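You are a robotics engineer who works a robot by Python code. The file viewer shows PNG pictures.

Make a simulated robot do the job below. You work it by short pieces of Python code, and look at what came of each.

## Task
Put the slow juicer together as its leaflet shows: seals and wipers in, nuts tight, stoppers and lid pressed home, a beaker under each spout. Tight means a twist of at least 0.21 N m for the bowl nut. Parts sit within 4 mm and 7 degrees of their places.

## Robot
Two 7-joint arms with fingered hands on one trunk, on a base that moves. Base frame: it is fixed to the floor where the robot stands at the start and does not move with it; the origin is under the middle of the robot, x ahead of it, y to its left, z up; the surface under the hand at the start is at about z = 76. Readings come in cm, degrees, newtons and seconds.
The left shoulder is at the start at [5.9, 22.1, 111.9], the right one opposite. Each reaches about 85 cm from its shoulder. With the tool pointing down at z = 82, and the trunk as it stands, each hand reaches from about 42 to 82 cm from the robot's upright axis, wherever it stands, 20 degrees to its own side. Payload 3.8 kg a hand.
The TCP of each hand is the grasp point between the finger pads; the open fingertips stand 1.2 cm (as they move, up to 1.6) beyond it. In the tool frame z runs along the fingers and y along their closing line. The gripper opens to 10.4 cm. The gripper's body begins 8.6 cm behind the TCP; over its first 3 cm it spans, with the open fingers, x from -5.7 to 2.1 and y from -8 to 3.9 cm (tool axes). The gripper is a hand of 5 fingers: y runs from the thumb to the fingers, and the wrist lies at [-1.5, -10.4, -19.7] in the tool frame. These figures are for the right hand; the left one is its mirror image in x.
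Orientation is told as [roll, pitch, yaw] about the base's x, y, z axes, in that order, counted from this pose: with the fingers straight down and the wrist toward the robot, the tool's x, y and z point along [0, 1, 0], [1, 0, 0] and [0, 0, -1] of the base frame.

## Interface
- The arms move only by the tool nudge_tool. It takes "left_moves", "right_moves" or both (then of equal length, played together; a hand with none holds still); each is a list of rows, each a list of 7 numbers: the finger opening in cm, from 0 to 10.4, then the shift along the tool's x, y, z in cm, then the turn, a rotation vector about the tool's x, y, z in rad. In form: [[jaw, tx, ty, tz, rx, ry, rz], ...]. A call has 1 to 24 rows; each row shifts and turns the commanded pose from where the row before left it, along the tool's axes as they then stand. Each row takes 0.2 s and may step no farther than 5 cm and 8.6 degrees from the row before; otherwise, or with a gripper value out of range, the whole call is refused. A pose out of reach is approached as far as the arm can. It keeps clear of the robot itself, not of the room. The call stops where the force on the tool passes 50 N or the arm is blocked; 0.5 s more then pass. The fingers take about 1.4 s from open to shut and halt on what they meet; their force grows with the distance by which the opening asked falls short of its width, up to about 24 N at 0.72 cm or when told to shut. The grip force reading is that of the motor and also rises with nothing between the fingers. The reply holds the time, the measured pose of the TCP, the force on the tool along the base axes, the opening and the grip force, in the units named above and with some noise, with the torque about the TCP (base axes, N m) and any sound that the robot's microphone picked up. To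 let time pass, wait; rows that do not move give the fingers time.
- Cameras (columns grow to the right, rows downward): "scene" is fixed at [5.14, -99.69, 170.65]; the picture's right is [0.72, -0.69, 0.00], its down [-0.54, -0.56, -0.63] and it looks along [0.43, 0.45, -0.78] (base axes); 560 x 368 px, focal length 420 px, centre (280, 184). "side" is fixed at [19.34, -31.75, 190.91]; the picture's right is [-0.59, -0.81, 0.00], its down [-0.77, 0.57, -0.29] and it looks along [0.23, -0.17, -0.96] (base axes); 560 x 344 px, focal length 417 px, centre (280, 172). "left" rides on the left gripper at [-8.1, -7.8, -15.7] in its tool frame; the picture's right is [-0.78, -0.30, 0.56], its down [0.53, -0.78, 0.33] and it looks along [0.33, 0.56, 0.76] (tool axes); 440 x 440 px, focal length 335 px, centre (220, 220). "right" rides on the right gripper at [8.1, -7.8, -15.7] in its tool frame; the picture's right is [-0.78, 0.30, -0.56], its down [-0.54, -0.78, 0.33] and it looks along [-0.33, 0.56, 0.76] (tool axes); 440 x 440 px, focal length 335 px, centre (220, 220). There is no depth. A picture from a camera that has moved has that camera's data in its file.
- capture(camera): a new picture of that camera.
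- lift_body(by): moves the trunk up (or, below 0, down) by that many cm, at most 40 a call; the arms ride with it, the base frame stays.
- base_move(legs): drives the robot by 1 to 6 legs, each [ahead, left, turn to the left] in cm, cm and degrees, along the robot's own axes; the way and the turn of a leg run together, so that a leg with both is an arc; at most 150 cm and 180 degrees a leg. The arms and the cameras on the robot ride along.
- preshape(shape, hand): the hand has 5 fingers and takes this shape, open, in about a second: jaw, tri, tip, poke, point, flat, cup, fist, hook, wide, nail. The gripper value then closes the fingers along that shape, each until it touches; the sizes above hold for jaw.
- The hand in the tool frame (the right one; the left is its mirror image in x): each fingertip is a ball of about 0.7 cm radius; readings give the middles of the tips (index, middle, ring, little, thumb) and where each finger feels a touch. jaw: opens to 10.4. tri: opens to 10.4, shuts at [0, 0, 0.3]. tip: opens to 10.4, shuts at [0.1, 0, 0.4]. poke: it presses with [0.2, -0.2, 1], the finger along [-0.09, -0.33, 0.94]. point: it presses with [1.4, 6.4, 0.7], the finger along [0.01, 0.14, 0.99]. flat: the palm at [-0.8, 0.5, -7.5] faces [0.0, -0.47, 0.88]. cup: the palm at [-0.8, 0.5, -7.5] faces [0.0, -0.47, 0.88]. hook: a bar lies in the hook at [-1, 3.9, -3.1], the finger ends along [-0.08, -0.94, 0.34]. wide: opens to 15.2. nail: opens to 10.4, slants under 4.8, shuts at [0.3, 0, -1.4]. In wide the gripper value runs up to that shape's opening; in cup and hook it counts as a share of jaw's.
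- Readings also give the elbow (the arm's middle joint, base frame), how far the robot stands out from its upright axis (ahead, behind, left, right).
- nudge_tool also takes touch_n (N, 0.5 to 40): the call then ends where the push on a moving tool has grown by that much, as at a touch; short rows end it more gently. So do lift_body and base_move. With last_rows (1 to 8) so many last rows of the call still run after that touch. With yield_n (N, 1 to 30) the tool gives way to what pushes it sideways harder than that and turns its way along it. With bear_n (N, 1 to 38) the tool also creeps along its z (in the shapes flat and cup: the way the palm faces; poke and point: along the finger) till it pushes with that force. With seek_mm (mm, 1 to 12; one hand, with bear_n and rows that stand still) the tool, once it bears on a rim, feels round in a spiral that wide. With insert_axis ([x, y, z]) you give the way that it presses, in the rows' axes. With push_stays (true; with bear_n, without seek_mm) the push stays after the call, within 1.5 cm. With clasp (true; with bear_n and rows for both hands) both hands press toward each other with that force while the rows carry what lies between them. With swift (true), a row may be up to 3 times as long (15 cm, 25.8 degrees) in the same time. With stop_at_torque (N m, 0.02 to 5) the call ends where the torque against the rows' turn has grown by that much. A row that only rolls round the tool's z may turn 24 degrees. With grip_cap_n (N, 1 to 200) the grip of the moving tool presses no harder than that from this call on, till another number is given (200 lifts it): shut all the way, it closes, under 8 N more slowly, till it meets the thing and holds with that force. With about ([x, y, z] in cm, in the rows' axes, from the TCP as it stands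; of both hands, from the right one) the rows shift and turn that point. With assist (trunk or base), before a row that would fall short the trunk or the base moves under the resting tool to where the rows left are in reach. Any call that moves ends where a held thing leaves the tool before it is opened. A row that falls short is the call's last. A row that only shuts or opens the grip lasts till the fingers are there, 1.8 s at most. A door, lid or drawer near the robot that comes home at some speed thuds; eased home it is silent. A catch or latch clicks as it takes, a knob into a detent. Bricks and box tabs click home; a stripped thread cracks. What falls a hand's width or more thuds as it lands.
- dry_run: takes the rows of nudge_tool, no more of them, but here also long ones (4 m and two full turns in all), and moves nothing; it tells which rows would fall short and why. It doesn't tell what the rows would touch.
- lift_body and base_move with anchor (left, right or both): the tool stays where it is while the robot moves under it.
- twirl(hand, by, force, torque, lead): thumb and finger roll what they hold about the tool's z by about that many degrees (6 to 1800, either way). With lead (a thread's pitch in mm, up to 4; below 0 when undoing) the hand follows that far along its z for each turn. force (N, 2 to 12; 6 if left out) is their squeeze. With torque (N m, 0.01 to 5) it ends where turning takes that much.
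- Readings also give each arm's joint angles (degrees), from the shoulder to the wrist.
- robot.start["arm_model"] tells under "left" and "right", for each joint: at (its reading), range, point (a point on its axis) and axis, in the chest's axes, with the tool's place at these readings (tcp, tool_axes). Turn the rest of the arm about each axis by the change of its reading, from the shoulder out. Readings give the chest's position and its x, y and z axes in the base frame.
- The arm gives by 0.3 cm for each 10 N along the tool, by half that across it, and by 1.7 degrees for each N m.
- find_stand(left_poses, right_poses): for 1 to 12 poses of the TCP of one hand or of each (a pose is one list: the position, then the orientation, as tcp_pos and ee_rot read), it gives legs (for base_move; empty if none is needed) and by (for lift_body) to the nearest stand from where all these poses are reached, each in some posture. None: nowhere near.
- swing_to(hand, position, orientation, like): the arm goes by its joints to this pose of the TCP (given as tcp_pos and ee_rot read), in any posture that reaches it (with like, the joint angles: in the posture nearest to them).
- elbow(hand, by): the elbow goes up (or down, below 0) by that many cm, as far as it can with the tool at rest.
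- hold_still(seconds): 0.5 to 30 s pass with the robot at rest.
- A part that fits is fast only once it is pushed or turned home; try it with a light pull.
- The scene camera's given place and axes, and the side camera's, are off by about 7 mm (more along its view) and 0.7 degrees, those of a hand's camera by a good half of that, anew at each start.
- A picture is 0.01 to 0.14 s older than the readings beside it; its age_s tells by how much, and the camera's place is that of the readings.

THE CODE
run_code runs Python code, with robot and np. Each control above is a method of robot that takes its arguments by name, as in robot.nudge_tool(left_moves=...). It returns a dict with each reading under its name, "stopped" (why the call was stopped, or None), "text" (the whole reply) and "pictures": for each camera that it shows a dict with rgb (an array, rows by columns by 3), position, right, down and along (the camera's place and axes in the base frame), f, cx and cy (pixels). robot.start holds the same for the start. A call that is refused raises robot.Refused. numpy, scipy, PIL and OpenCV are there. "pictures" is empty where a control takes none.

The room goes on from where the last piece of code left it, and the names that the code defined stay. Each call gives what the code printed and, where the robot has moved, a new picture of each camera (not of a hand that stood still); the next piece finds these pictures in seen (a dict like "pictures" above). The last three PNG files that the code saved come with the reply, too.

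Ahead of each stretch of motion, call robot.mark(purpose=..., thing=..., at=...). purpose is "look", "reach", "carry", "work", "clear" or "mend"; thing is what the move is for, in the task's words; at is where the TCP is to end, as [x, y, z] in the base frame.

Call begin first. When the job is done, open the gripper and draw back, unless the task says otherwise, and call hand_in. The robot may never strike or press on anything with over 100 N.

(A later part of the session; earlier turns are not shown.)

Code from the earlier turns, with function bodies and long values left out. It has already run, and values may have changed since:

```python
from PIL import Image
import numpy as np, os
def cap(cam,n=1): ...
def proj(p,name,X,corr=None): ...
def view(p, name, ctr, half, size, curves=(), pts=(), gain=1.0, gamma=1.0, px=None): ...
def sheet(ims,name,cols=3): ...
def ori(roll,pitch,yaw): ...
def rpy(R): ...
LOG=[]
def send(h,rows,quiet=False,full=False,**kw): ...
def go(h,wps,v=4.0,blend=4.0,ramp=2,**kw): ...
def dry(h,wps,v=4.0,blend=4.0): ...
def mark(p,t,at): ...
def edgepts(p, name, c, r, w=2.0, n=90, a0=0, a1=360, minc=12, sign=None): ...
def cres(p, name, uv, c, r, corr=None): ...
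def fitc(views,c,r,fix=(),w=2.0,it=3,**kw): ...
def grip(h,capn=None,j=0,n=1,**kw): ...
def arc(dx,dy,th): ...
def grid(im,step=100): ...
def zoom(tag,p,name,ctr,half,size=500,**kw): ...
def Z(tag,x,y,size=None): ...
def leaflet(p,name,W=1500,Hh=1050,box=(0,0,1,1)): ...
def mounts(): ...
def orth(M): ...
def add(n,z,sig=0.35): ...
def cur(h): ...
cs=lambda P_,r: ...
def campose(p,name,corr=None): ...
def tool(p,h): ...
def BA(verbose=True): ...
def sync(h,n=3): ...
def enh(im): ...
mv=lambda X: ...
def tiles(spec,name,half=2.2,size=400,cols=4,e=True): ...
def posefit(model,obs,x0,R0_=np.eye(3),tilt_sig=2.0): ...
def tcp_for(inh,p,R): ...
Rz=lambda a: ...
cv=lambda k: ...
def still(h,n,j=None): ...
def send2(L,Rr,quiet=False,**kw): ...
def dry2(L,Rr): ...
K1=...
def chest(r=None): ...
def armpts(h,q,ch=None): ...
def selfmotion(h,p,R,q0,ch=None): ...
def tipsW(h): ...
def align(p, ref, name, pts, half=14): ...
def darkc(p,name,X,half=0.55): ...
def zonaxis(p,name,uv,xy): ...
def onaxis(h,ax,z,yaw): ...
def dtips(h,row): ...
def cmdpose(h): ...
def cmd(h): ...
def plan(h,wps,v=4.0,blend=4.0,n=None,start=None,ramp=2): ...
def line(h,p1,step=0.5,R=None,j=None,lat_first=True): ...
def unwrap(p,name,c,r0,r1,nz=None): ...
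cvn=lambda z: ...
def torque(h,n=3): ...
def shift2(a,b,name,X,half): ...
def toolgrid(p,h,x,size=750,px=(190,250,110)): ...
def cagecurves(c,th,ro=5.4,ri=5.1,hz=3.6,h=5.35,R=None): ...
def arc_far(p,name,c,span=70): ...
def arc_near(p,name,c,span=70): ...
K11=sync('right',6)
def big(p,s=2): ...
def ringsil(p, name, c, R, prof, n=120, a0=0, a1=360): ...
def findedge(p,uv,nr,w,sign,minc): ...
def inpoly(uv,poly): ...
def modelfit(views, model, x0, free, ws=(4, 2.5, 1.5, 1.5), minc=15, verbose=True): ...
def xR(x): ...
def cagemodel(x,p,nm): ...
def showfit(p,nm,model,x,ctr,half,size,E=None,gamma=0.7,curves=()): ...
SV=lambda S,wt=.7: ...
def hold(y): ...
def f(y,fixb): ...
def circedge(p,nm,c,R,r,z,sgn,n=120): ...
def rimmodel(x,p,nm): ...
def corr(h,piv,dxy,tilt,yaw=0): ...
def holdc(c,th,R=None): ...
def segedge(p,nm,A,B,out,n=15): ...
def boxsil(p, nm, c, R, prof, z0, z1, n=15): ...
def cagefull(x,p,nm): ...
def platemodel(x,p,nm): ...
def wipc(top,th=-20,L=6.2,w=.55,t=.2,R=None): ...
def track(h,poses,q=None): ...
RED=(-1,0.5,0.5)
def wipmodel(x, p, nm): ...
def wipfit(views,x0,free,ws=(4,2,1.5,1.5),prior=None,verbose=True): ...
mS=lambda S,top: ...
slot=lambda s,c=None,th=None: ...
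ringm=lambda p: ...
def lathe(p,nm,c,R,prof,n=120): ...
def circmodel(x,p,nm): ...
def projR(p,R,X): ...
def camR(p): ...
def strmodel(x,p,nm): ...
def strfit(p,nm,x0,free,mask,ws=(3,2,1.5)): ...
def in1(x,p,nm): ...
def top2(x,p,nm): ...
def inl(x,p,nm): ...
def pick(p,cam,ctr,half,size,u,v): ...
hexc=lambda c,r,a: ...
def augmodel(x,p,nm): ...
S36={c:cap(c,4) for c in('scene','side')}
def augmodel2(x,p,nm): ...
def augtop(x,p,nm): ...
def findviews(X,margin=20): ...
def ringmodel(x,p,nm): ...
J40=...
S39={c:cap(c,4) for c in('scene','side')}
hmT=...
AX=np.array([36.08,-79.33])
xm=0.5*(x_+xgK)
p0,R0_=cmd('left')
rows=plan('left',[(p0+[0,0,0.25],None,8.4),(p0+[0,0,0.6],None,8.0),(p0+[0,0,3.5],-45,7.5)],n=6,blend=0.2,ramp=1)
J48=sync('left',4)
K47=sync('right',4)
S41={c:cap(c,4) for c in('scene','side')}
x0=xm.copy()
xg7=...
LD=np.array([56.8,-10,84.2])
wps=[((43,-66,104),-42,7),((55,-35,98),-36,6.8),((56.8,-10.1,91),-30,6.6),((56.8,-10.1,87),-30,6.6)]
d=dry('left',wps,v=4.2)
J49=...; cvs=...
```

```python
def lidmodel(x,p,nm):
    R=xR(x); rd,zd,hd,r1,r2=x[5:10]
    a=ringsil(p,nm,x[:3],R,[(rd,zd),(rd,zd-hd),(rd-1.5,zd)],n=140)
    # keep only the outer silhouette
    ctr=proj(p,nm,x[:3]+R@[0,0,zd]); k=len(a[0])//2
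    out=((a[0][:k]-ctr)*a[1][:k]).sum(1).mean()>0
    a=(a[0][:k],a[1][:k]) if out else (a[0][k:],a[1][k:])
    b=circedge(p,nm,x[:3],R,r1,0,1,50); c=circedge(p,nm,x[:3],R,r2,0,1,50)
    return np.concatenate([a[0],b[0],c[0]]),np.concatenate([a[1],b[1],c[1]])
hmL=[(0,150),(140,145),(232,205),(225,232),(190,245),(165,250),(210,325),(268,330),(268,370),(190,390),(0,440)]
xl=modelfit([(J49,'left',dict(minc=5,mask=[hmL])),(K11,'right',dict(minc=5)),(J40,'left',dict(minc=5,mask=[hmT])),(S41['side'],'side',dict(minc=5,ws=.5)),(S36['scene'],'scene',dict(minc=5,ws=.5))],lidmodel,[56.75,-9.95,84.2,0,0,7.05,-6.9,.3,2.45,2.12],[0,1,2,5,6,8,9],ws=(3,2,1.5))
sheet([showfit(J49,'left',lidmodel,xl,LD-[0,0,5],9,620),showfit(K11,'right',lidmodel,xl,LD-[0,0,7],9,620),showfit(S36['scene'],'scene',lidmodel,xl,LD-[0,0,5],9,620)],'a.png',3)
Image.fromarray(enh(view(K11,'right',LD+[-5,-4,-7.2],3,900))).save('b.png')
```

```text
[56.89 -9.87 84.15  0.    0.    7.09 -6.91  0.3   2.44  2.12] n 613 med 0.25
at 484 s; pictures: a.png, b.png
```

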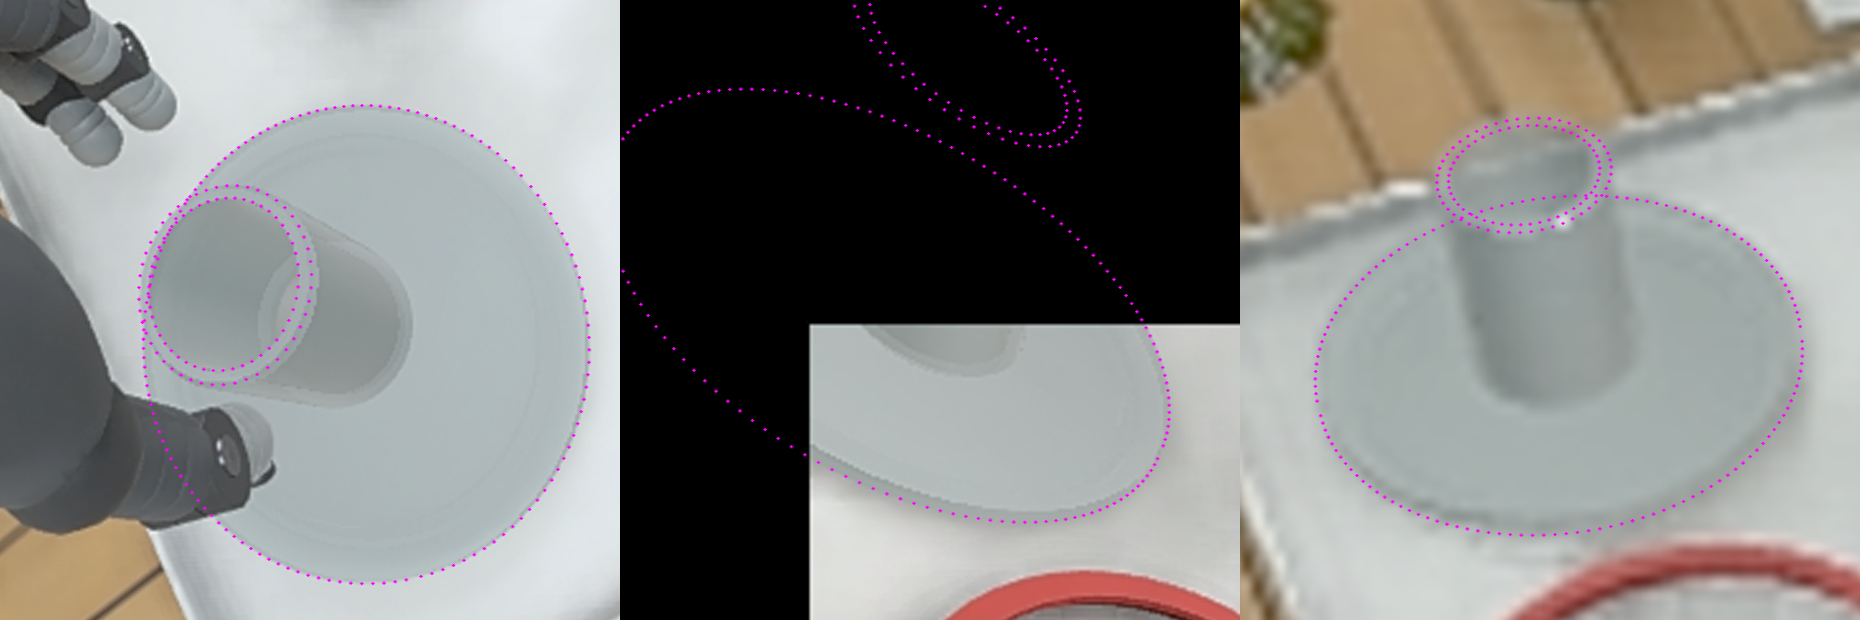

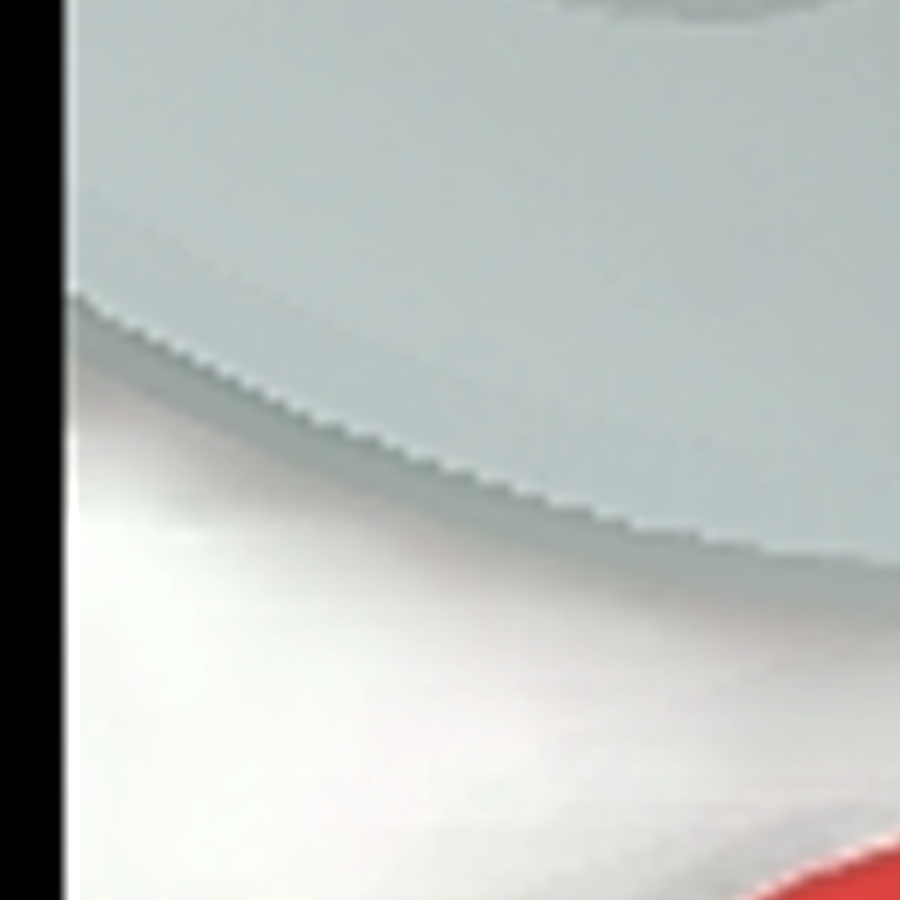

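```python
xl[7]=0.37; xl[8]=2.48; xl[9]=2.15
xl1=modelfit([(J49,'left',dict(minc=5,mask=[hmL]))],lidmodel,xl,[0,1],ws=(2,1.5))
Rl=ori(0,0,-30); off=cmd('left')[0]-tool(J49,'left')[0]; print(off)
tp=xl1[:3]-Rl@np.array([0.0,-0.05,0])+np.r_[off[:2]*.7,0]; tp[2]=82.5
r=go('left',[(tp,-30,6.0)],v=1.2)
r=send('left',[[0,0,0,0,0,0,0]],grip_cap_n=18,full=True)
J50=sync('left',3)
mark('carry','lid',(36,-79.3,104.3))
r=send('left',[[0,0,0,-d,0,0,0] for d in(0.3,0.6,1.0,1.2,0.9)],full=True)
J51=sync('left',5); S43={c:cap(c,4) for c in('scene','side')}
hmG=[(0,150),(140,145),(236,215),(236,245),(200,262),(175,250),(205,305),(260,310),(262,350),(185,378),(0,440)]
x0=xl1.copy(); x0[2]+=tool(J51,'left')[0][2]-tool(J50,'left')[0][2]
xl2=modelfit([(J51,'left',dict(minc=5,mask=[hmG]))],lidmodel,x0,[0,1,2,3,4],ws=(6,4,2,1.5))
sheet([showfit(J50,'left',lidmodel,xl1,xl1[:3]-[0,0,4],9,800),showfit(J51,'left',lidmodel,xl2,x0[:3]-[0,0,4],9,800)],'a.png',2)
```

```text
[56.9  -9.86 84.15  0.    0.    7.09 -6.91  0.37  2.48  2.15] n 201 med 0.23
[ 0.07 -0.13 -0.06]
t 486.3 stopped: None
  left pos [57.06, -9.93, 82.57] rot [-0.2, -0.1, -29.9] F [0.5, -0.1, -1.1] T [-0.01, 0.01, 0.01] open 6.0 grip 0.1
   q [99.0, 112.9, -105.6, 110.8, 91.3, -37.9, -10.9] elbow [18.34, 6.09, 111.02]
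   | left joints allow a turn about the tool's z of: [160.0, -160.0]
t 487.6 stopped: None
  left pos [57.06, -9.92, 82.58] rot [-0.2, -0.1, -29.9] F [-0.5, 1.6, 0.0] T [0.01, 0.0, -0.02] open 4.21 grip 17.7
   q [99.0, 112.9, -105.6, 110.8, 91.3, -37.9, -10.9] elbow [18.34, 6.09, 111.02]
   tips [[-0.85, 2.58, 0.46], [0.83, 2.53, 0.39], [2.52, -0.7, -5.6], [3.74, -0.79, -6.3], [0.07, -3.36, 0.33]]
   | left_mean force: [-0.02, -0.01, -0.06]
   | left_touch: [[-0.67, 2.05, 0.34], [0.74, 2.03, 0.36], -, -, [0.04, -2.87, 0.26]]
   | right_mean force: [-0.11, 0.0, 0.12]
   | left joints allow a turn about the tool's z of: [160.0, -160.0]
t 489.0 stopped: None
  left pos [56.87, -9.89, 86.51] rot [-0.2, -0.1, -29.9] F [-0.4, 0.3, -1.4] T [0.03, 0.0, 0.03] open 3.8 grip 17.7
   q [100.1, 115.2, -99.2, 113.1, 92.7, -44.8, -10.4] elbow [17.54, 6.22, 111.31]
   tips [[-0.9, 2.49, 0.39], [0.83, 2.3, 0.36], [2.52, -0.54, -6.58], [3.77, -0.59, -6.99], [0.01, -3.29, 0.29]]
   | left_touch: [[-0.71, 2.09, 0.34], [0.65, 2.0, 0.37], -, -, [0.05, -2.84, 0.34]]
   | left joints allow a turn about the tool's z of: [170.0, -160.0]
[56.65 -9.76 88.11  0.41 -0.49  7.09 -6.91  0.37  2.48  2.15] n 115 med 0.13
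at 489 s; pictures: scene, left, side, a.png
```

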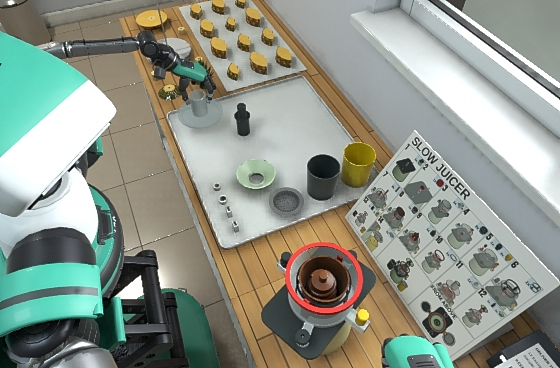

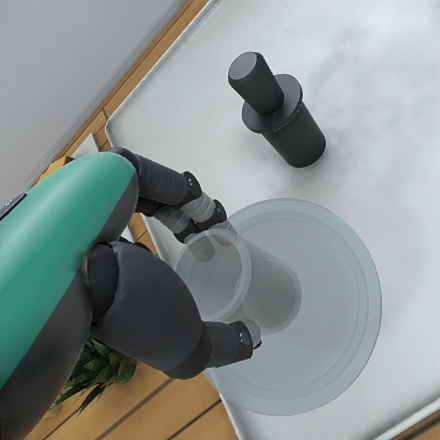

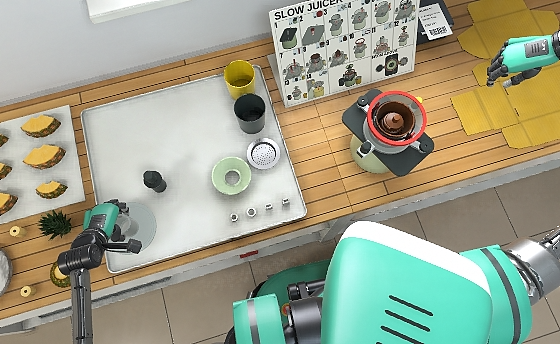

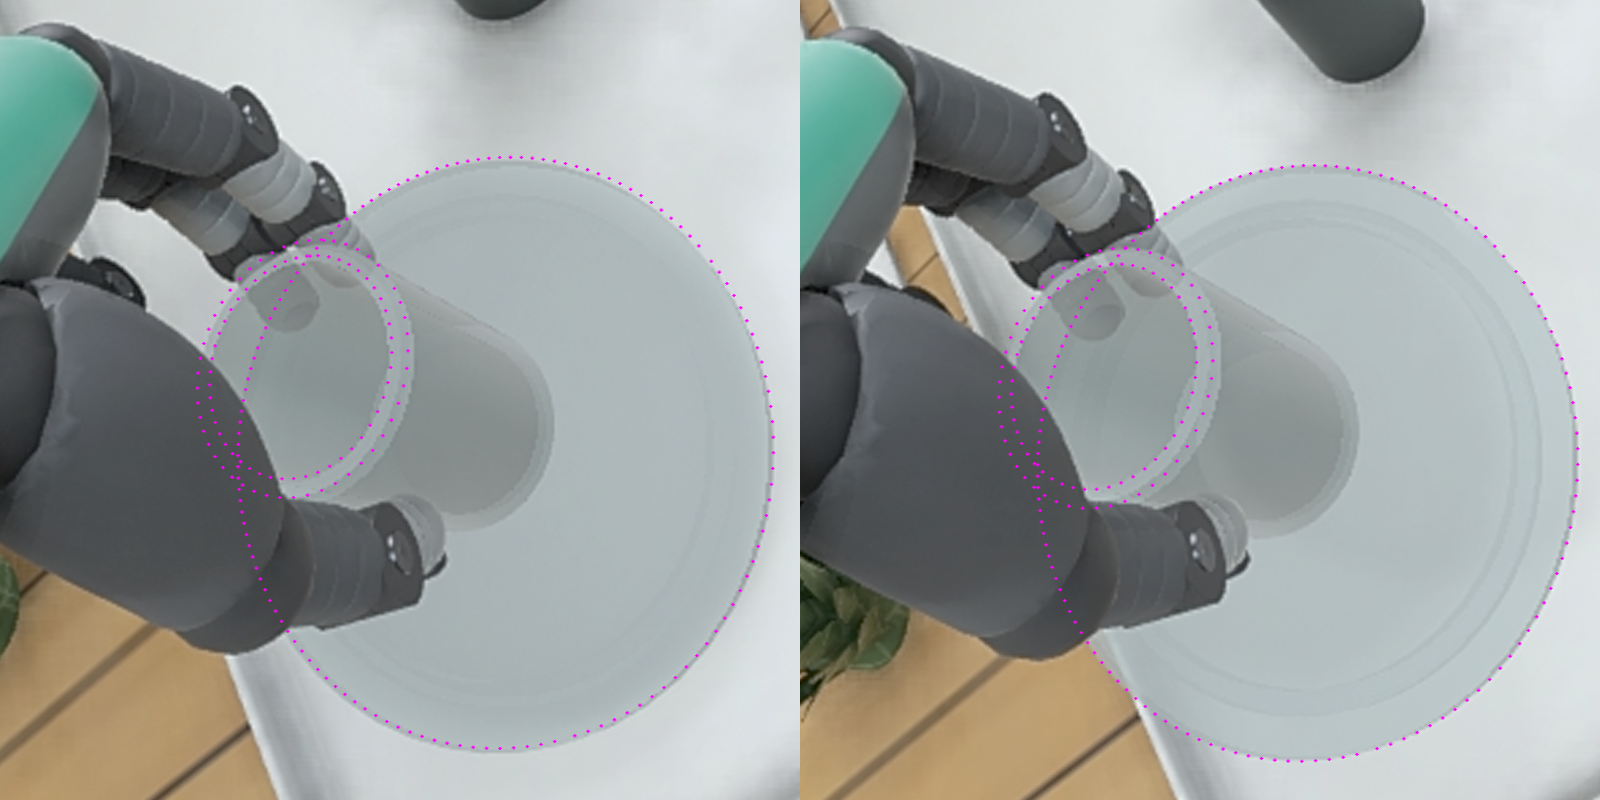

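```python
pt,Rt=tool(J51,'left'); inhL=(Rt.T@(xl2[:3]-pt),Rt.T@xR(xl2)); print(inhL[0])
LT=np.array([36.01,-79.28])
pA,RA=tcp_for(inhL,(*LT,105.96+1.5),Rz(-8)); print(pA,rpy(RA))
wps=[((56.3,-12,96),None,0),((54,-40,104),-34,0),((43,-68,108),RA,0),(pA+[0,0,1.5],RA,0),(pA,RA,0)]
rows=plan('left',wps,n=24,blend=4,ramp=2)
d=robot.dry_run(left_moves=rows); print(d['text'].split('\n')[0])
if 'every row' in d['text']:
    r=send('left',rows,full=True)
    J52=sync('left',6); K48=sync('right',6); S44={c:cap(c,4) for c in('scene','side')}
    pt,Rt=tool(J52,'left'); x0=xl2.copy(); x0[:3]=pt+Rt@inhL[0]; x0[3:5]=0
    sheet([showfit(J52,'left',lidmodel,x0,(*AX,101),10,900),showfit(K48,'right',lidmodel,x0,(*AX,101),10,900)],'a.png',2)
```

```text
[ 0.01 -0.23 -1.61]
[ 36.17 -79.44 105.85] [ -0.64   0.1  -37.8 ]
every row is in reach
t 494.4 stopped: None
  left pos [36.21, -79.42, 105.91] rot [-0.5, 0.1, -38.0] F [-1.0, -0.2, -0.8] T [-0.03, -0.02, 0.0] open 3.78 grip 17.6
   q [119.6, -6.9, -87.5, 75.9, 74.4, -81.8, 71.8] elbow [36.82, -39.76, 121.86]
   tips [[-0.9, 2.49, 0.39], [0.83, 2.3, 0.36], [2.52, -0.54, -6.58], [3.77, -0.59, -6.99], [-0.01, -3.14, 0.26]]
   | left_touch: [[-0.72, 2.13, 0.35], [0.82, 1.97, 0.42], -, -, [0.04, -2.78, 0.3]]
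   | left joints allow a turn about the tool's z of: [110.0, -40.0]
at 494 s; pictures: scene, left, side, a.png
```

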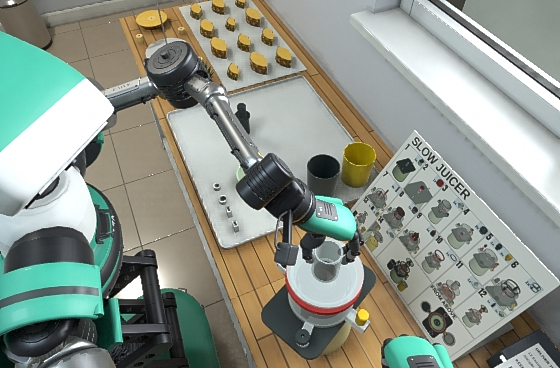

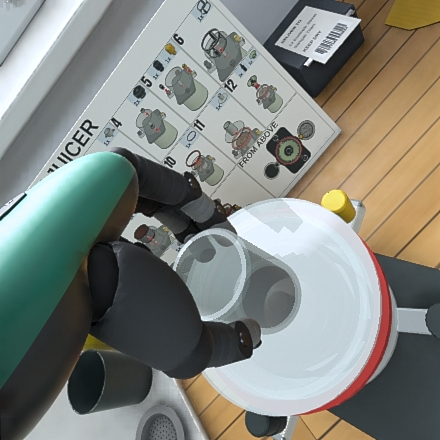

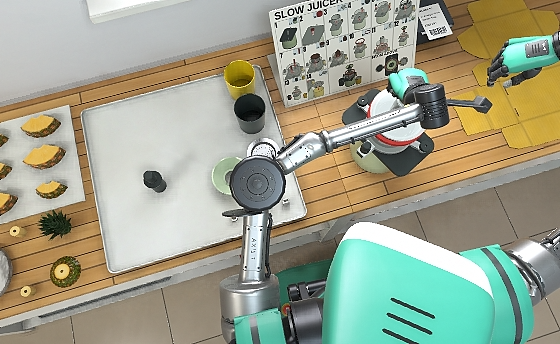

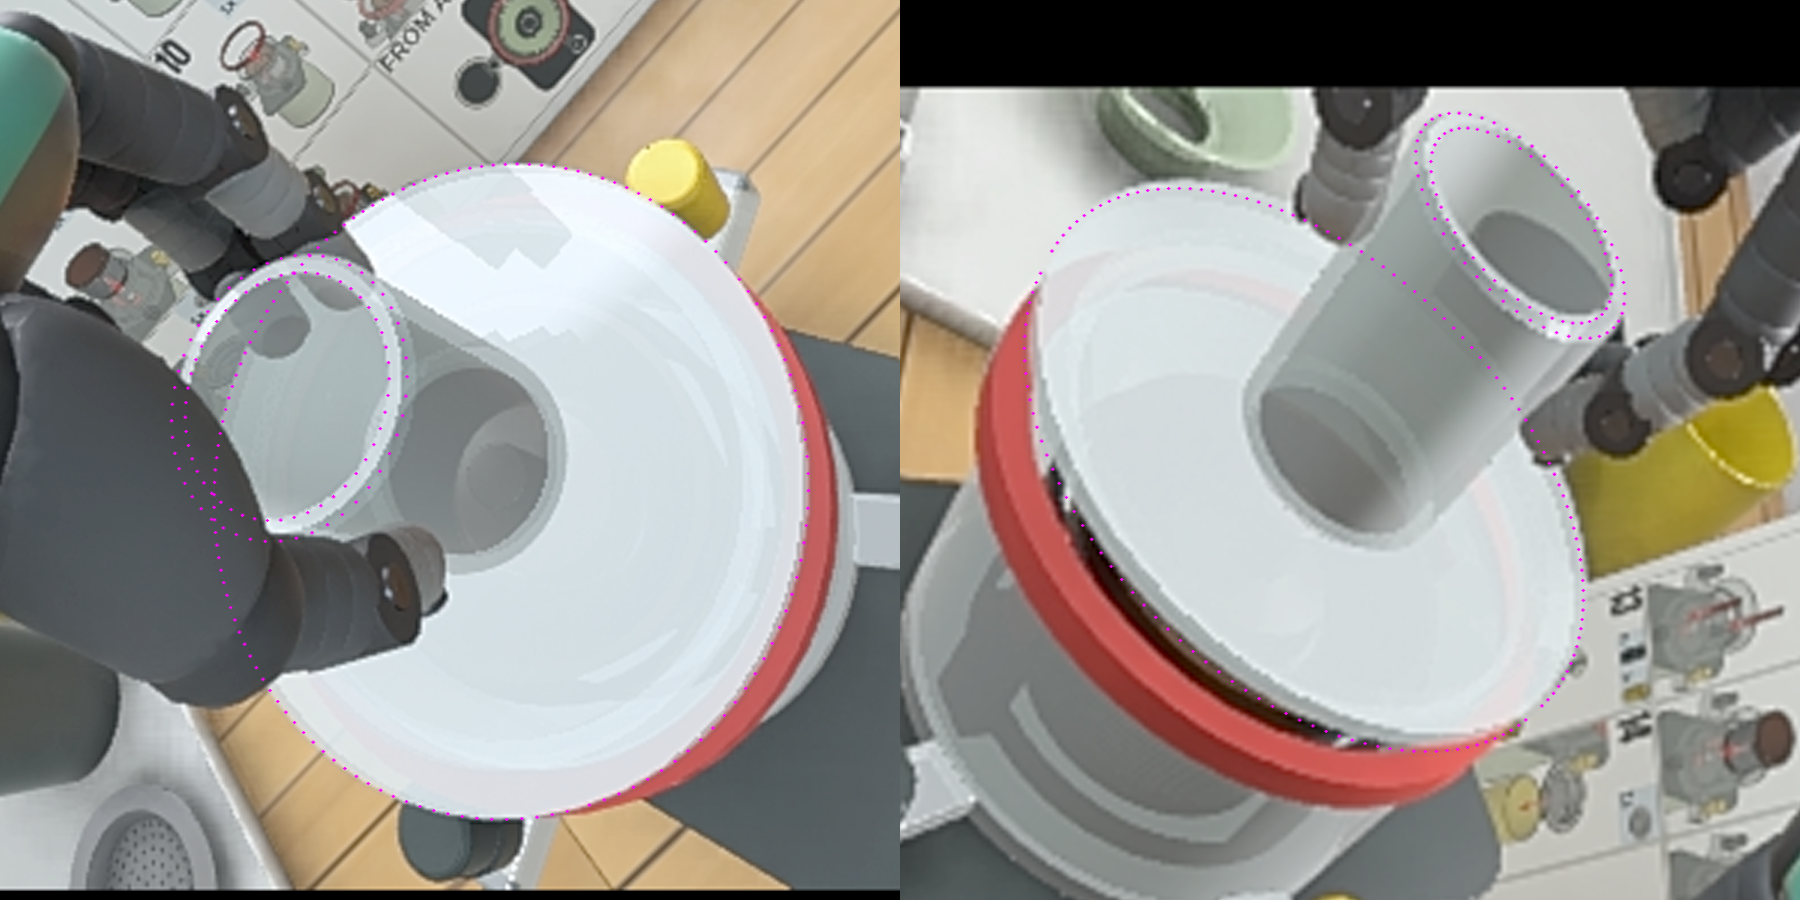

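```python
xlJ=modelfit([(J52,'left',dict(minc=5,mask=[hmG]))],lidmodel,x0,[0,1,2,3,4],ws=(3,2,1.5))
xlK=modelfit([(K48,'right',dict(minc=5))],lidmodel,xlJ,[0,1,3,4],ws=(3,2,1.5))
xl3=modelfit([(J52,'left',dict(minc=5,mask=[hmG])),(K48,'right',dict(minc=5)),(S44['scene'],'scene',dict(minc=5,ws=.5,wt=.7))],lidmodel,xlJ,[0,1,2,3,4],ws=(2,1.5))
for x_ in(xlJ,xlK,xl3): print('plug',x_[:3]+xR(x_)@[0,0,-7.7])
def ringout(x,p,nm):
    t,_=campose(p,nm); az=np.degrees(np.arctan2(t[1]-AX[1],t[0]-AX[0])); a=np.radians(az+np.linspace(-75,75,80))
    f=lambda r_,a_:proj(p,nm,x[:3]+np.stack([r_*np.cos(a_),r_*np.sin(a_),np.full_like(a_,-1.06)],1)); uv=f(7.1,a); tg=f(7.1,a+.01)-uv; nr=np.stack([tg[:,1],-tg[:,0]],1); nr/=np.linalg.norm(nr,axis=1)[:,None]; nr*=np.sign((nr*(f(7.15,a)-uv)).sum(1))[:,None]; return uv,nr
for p,n in((J52,'left'),(K48,'right'),(J48,'left'),(K47,'right')): modelfit([(p,n,dict(sign=(-.3,.65,.65),minc=10))],ringout,[35.97,-79.2,98.68],[0,1],ws=(3,2,1.5))
print(cmd('left')[0],tool(J52,'left')[0],tool(K48,'right')[0],tool(K47,'right')[0])
```

```text
[ 36.1  -79.27 107.5   -0.05   0.3    7.09  -6.91   0.37   2.48   2.15] n 117 med 0.24
[ 36.09 -79.19 107.5    0.72  -0.53   7.09  -6.91   0.37   2.48   2.15] n 174 med 0.25
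[ 36.08 -79.23 107.55  -0.32   0.13   7.09  -6.91   0.37   2.48   2.15] n 435 med 0.35
plug [ 36.06 -79.28  99.8 ]
plug [ 36.16 -79.09  99.8 ]
plug [ 36.06 -79.27  99.85]
[ 35.87 -79.29  98.68] n 54 med 0.21
[ 35.89 -79.29  98.68] n 80 med 0.13
[ 35.96 -79.19  98.68] n 67 med 0.24
[ 35.9  -79.32  98.68] n 80 med 0.13
[ 36.2  -79.44 105.88] [ 36.18 -79.46 105.87] [ 26.92 -99.14 107.07] [ 27.   -99.22 107.11]
at 494 s; pictures: scene, side
```

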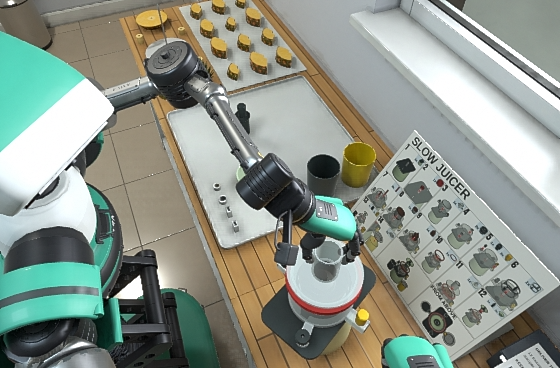

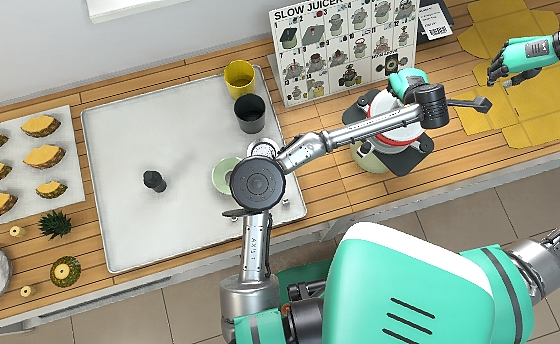

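```python
p1,R1=corr('left',xl3[:3]-[0,0,7.5],(-0.1,-0.07),(-0.1,0.1)); p0=cmd('left')[0]
rows=line('left',np.r_[p1[:2],104.95],0.35,R=R1)+[[0,0,0,0.12,0,0,0]]*6
r=send('left',rows,touch_n=4,full=True)
J53=sync('left',5); K49=sync('right',5)
pt,Rt=tool(J53,'left'); x0=xl3.copy(); x0[:3]=pt+Rt@inhL[0]
xl4=modelfit([(J53,'left',dict(minc=5,mask=[hmG])),(K49,'right',dict(minc=5))],lidmodel,x0,[0,1,2,3,4],ws=(3,2,1.5))
sheet([showfit(J53,'left',lidmodel,xl4,(*AX,100),10,900),showfit(K49,'right',lidmodel,xl4,(*AX,100),10,900)],'a.png',2)
```

```text
t 496.7 stopped: stopped in row 9 (left hand): the force on the tool changed by as much as was asked; the commanded pose now lies on the row's line, as far along as the tool got
  left pos [36.16, -79.48, 104.51] rot [-0.6, 0.1, -38.0] F [0.5, 1.0, -0.3] T [-0.01, 0.01, 0.0] open 3.77 grip 17.7
   q [118.4, -7.0, -88.2, 76.8, 73.2, -81.2, 72.9] elbow [37.08, -40.01, 121.42]
   tips [[-0.95, 2.46, 0.35], [0.83, 2.3, 0.36], [2.52, -0.54, -6.58], [3.77, -0.59, -6.99], [-0.03, -3.29, 0.32]]
   | left_touch: [[-0.63, 2.05, 0.45], [0.76, 1.94, 0.42], -, -, [0.03, -2.78, 0.28]]
   | left joints allow a turn about the tool's z of: [110.0, -30.0]
   | stopped in row 9 (left hand): the force on the tool changed by as much as was asked; the commanded pose now lies on the row's line, as far along as the tool got
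[ 36.09 -79.24 106.25  -0.88   0.75   7.09  -6.91   0.37   2.48   2.15] n 298 med 0.36
at 497 s; pictures: scene, left, side, a.png
```

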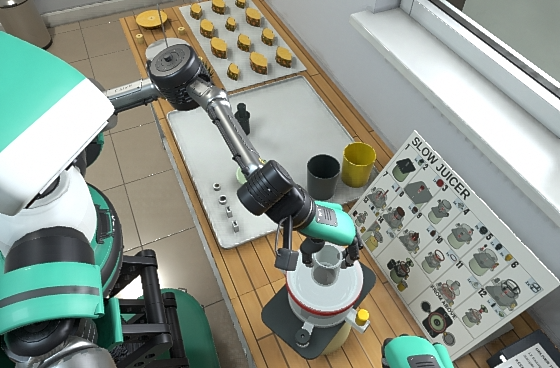

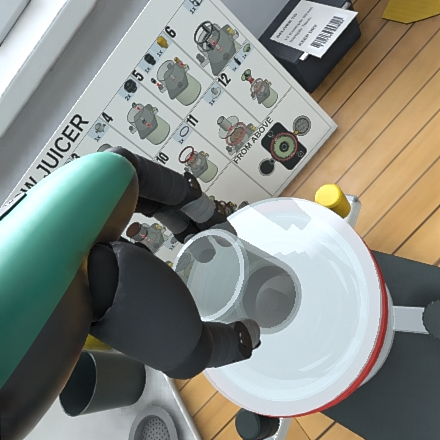

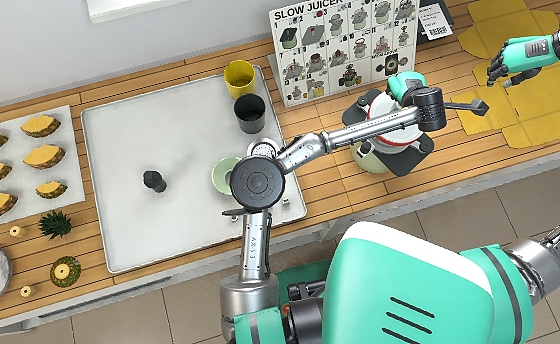

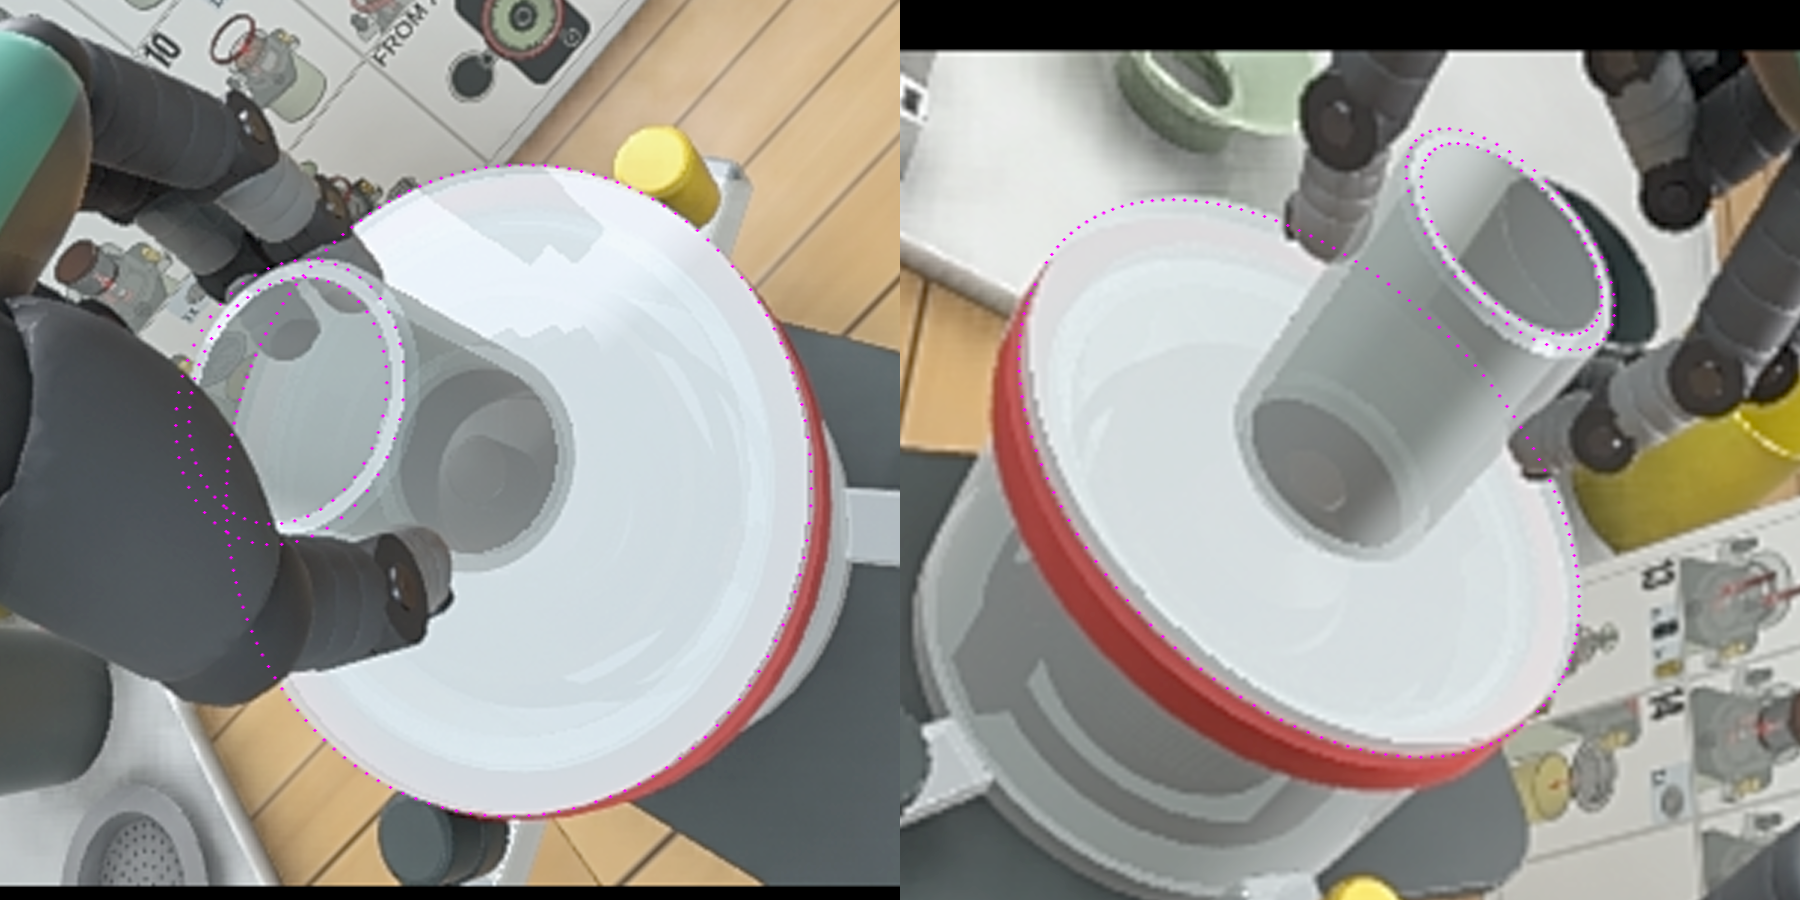

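```python
mark('work','lid',(36.1,-79.5,104.2))
r=send('left',still('left',6),bear_n=15,full=True)
J54=sync('left',5); K50=sync('right',5)
xl5=modelfit([(J54,'left',dict(minc=5,mask=[hmG])),(K50,'right',dict(minc=5))],lidmodel,xl4-np.r_[0,0,.2,np.zeros(7)],[0,1,2,3,4],ws=(3,2,1.5))
sheet([view(K49,'right',(*AX,100),10,900),showfit(K50,'right',lidmodel,xl5,(*AX,100),10,900,gamma=1)],'a.png',2)
```

```text
t 498.1 stopped: None
  left pos [36.26, -79.6, 104.11] rot [-0.8, -0.3, -37.9] F [1.7, 2.6, 13.2] T [0.0, 0.0, 0.0] open 3.78 grip 18.4
   q [117.8, -6.8, -88.5, 77.1, 72.4, -80.8, 73.3] elbow [37.23, -39.85, 121.09]
   tips [[-0.95, 2.46, 0.35], [0.83, 2.3, 0.36], [2.52, -0.54, -6.58], [3.77, -0.59, -6.99], [0.06, -3.27, 0.37]]
   | left_mean force: [1.8, 2.44, 8.66]
   | left_touch: [[-0.79, 1.99, 0.41], [0.83, 1.96, 0.41], -, -, [0.07, -2.74, 0.27]]
   | right_mean force: [-0.12, 0.07, -0.07]
   | left joints allow a turn about the tool's z of: [110.0, -40.0]
[ 36.2  -79.32 105.98  -0.91   0.76   7.09  -6.91   0.37   2.48   2.15] n 313 med 0.39
at 498 s; pictures: scene, left, side, a.png
```

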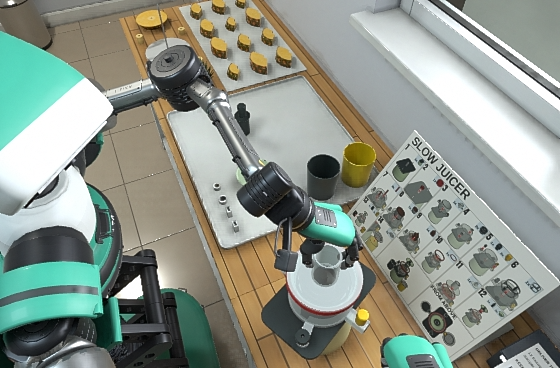

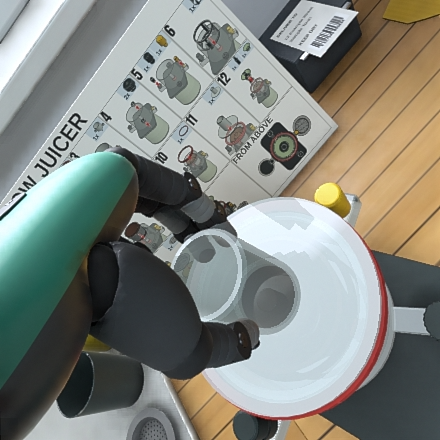

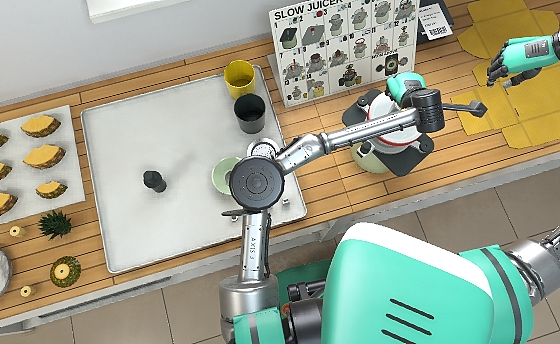

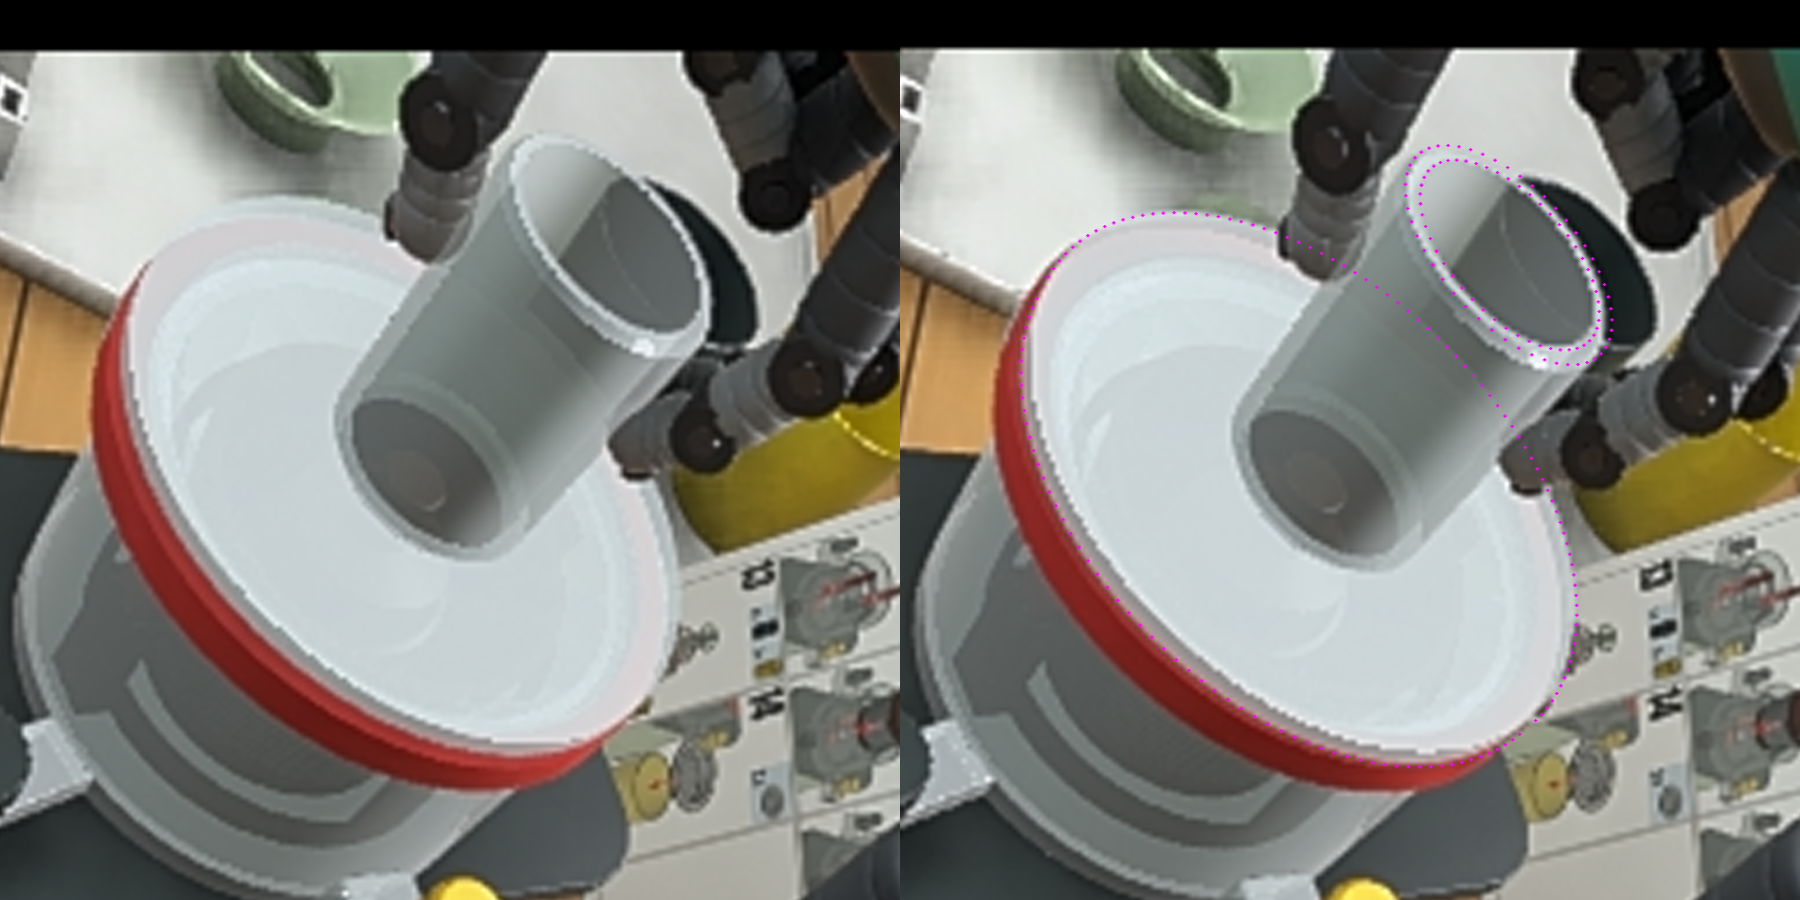

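```python
print([ (L['t'],[l for l in L['text'].split('\n') if 'sound' in l.lower() or 'click' in l.lower() or 'heard' in l.lower()]) for L in LOG if 'text' in L and ('click' in L['text'].lower() or 'sound' in L['text'].lower())])
r=send('left',still('left',7),bear_n=23,grip_cap_n=22,full=True)
J55=sync('left',5); K51=sync('right',5)
xl6=modelfit([(J55,'left',dict(minc=5,mask=[hmG])),(K51,'right',dict(minc=5))],lidmodel,xl5,[0,1,2,3,4],ws=(3,2,1.5))
K50['dp']=K51['dp']
sheet([view(K50,'right',(*AX,100),10,900),view(K51,'right',(*AX,100),10,900)],'a.png',2)
```

```text
[]
t 499.7 stopped: None
  left pos [36.27, -79.55, 103.82] rot [-0.9, -0.7, -37.7] F [1.6, 1.6, 21.1] T [0.01, -0.07, 0.02] open 3.38 grip 21.7
   q [117.4, -6.7, -88.8, 77.5, 71.7, -80.4, 73.8] elbow [37.04, -39.55, 120.77]
   tips [[-0.9, 2.18, 0.41], [0.97, 2.34, 0.34], [2.6, -0.43, -6.67], [3.6, -0.61, -7.01], [0.01, -2.89, 0.29]]
   | left_mean force: [1.63, 2.19, 18.93]
   | left_touch: [[-0.83, 2.0, 0.36], [0.62, 2.06, 1.1], -, -, [0.04, -2.71, 0.28]]
   | right_mean force: [-0.02, 0.02, -0.39]
   | left joints allow a turn about the tool's z of: [110.0, -40.0]
   | heard: snap
[ 36.37 -79.36 105.82  -0.35   1.73   7.09  -6.91   0.37   2.48   2.15] n 264 med 0.37
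at 500 s; pictures: scene, left, side, a.png
```

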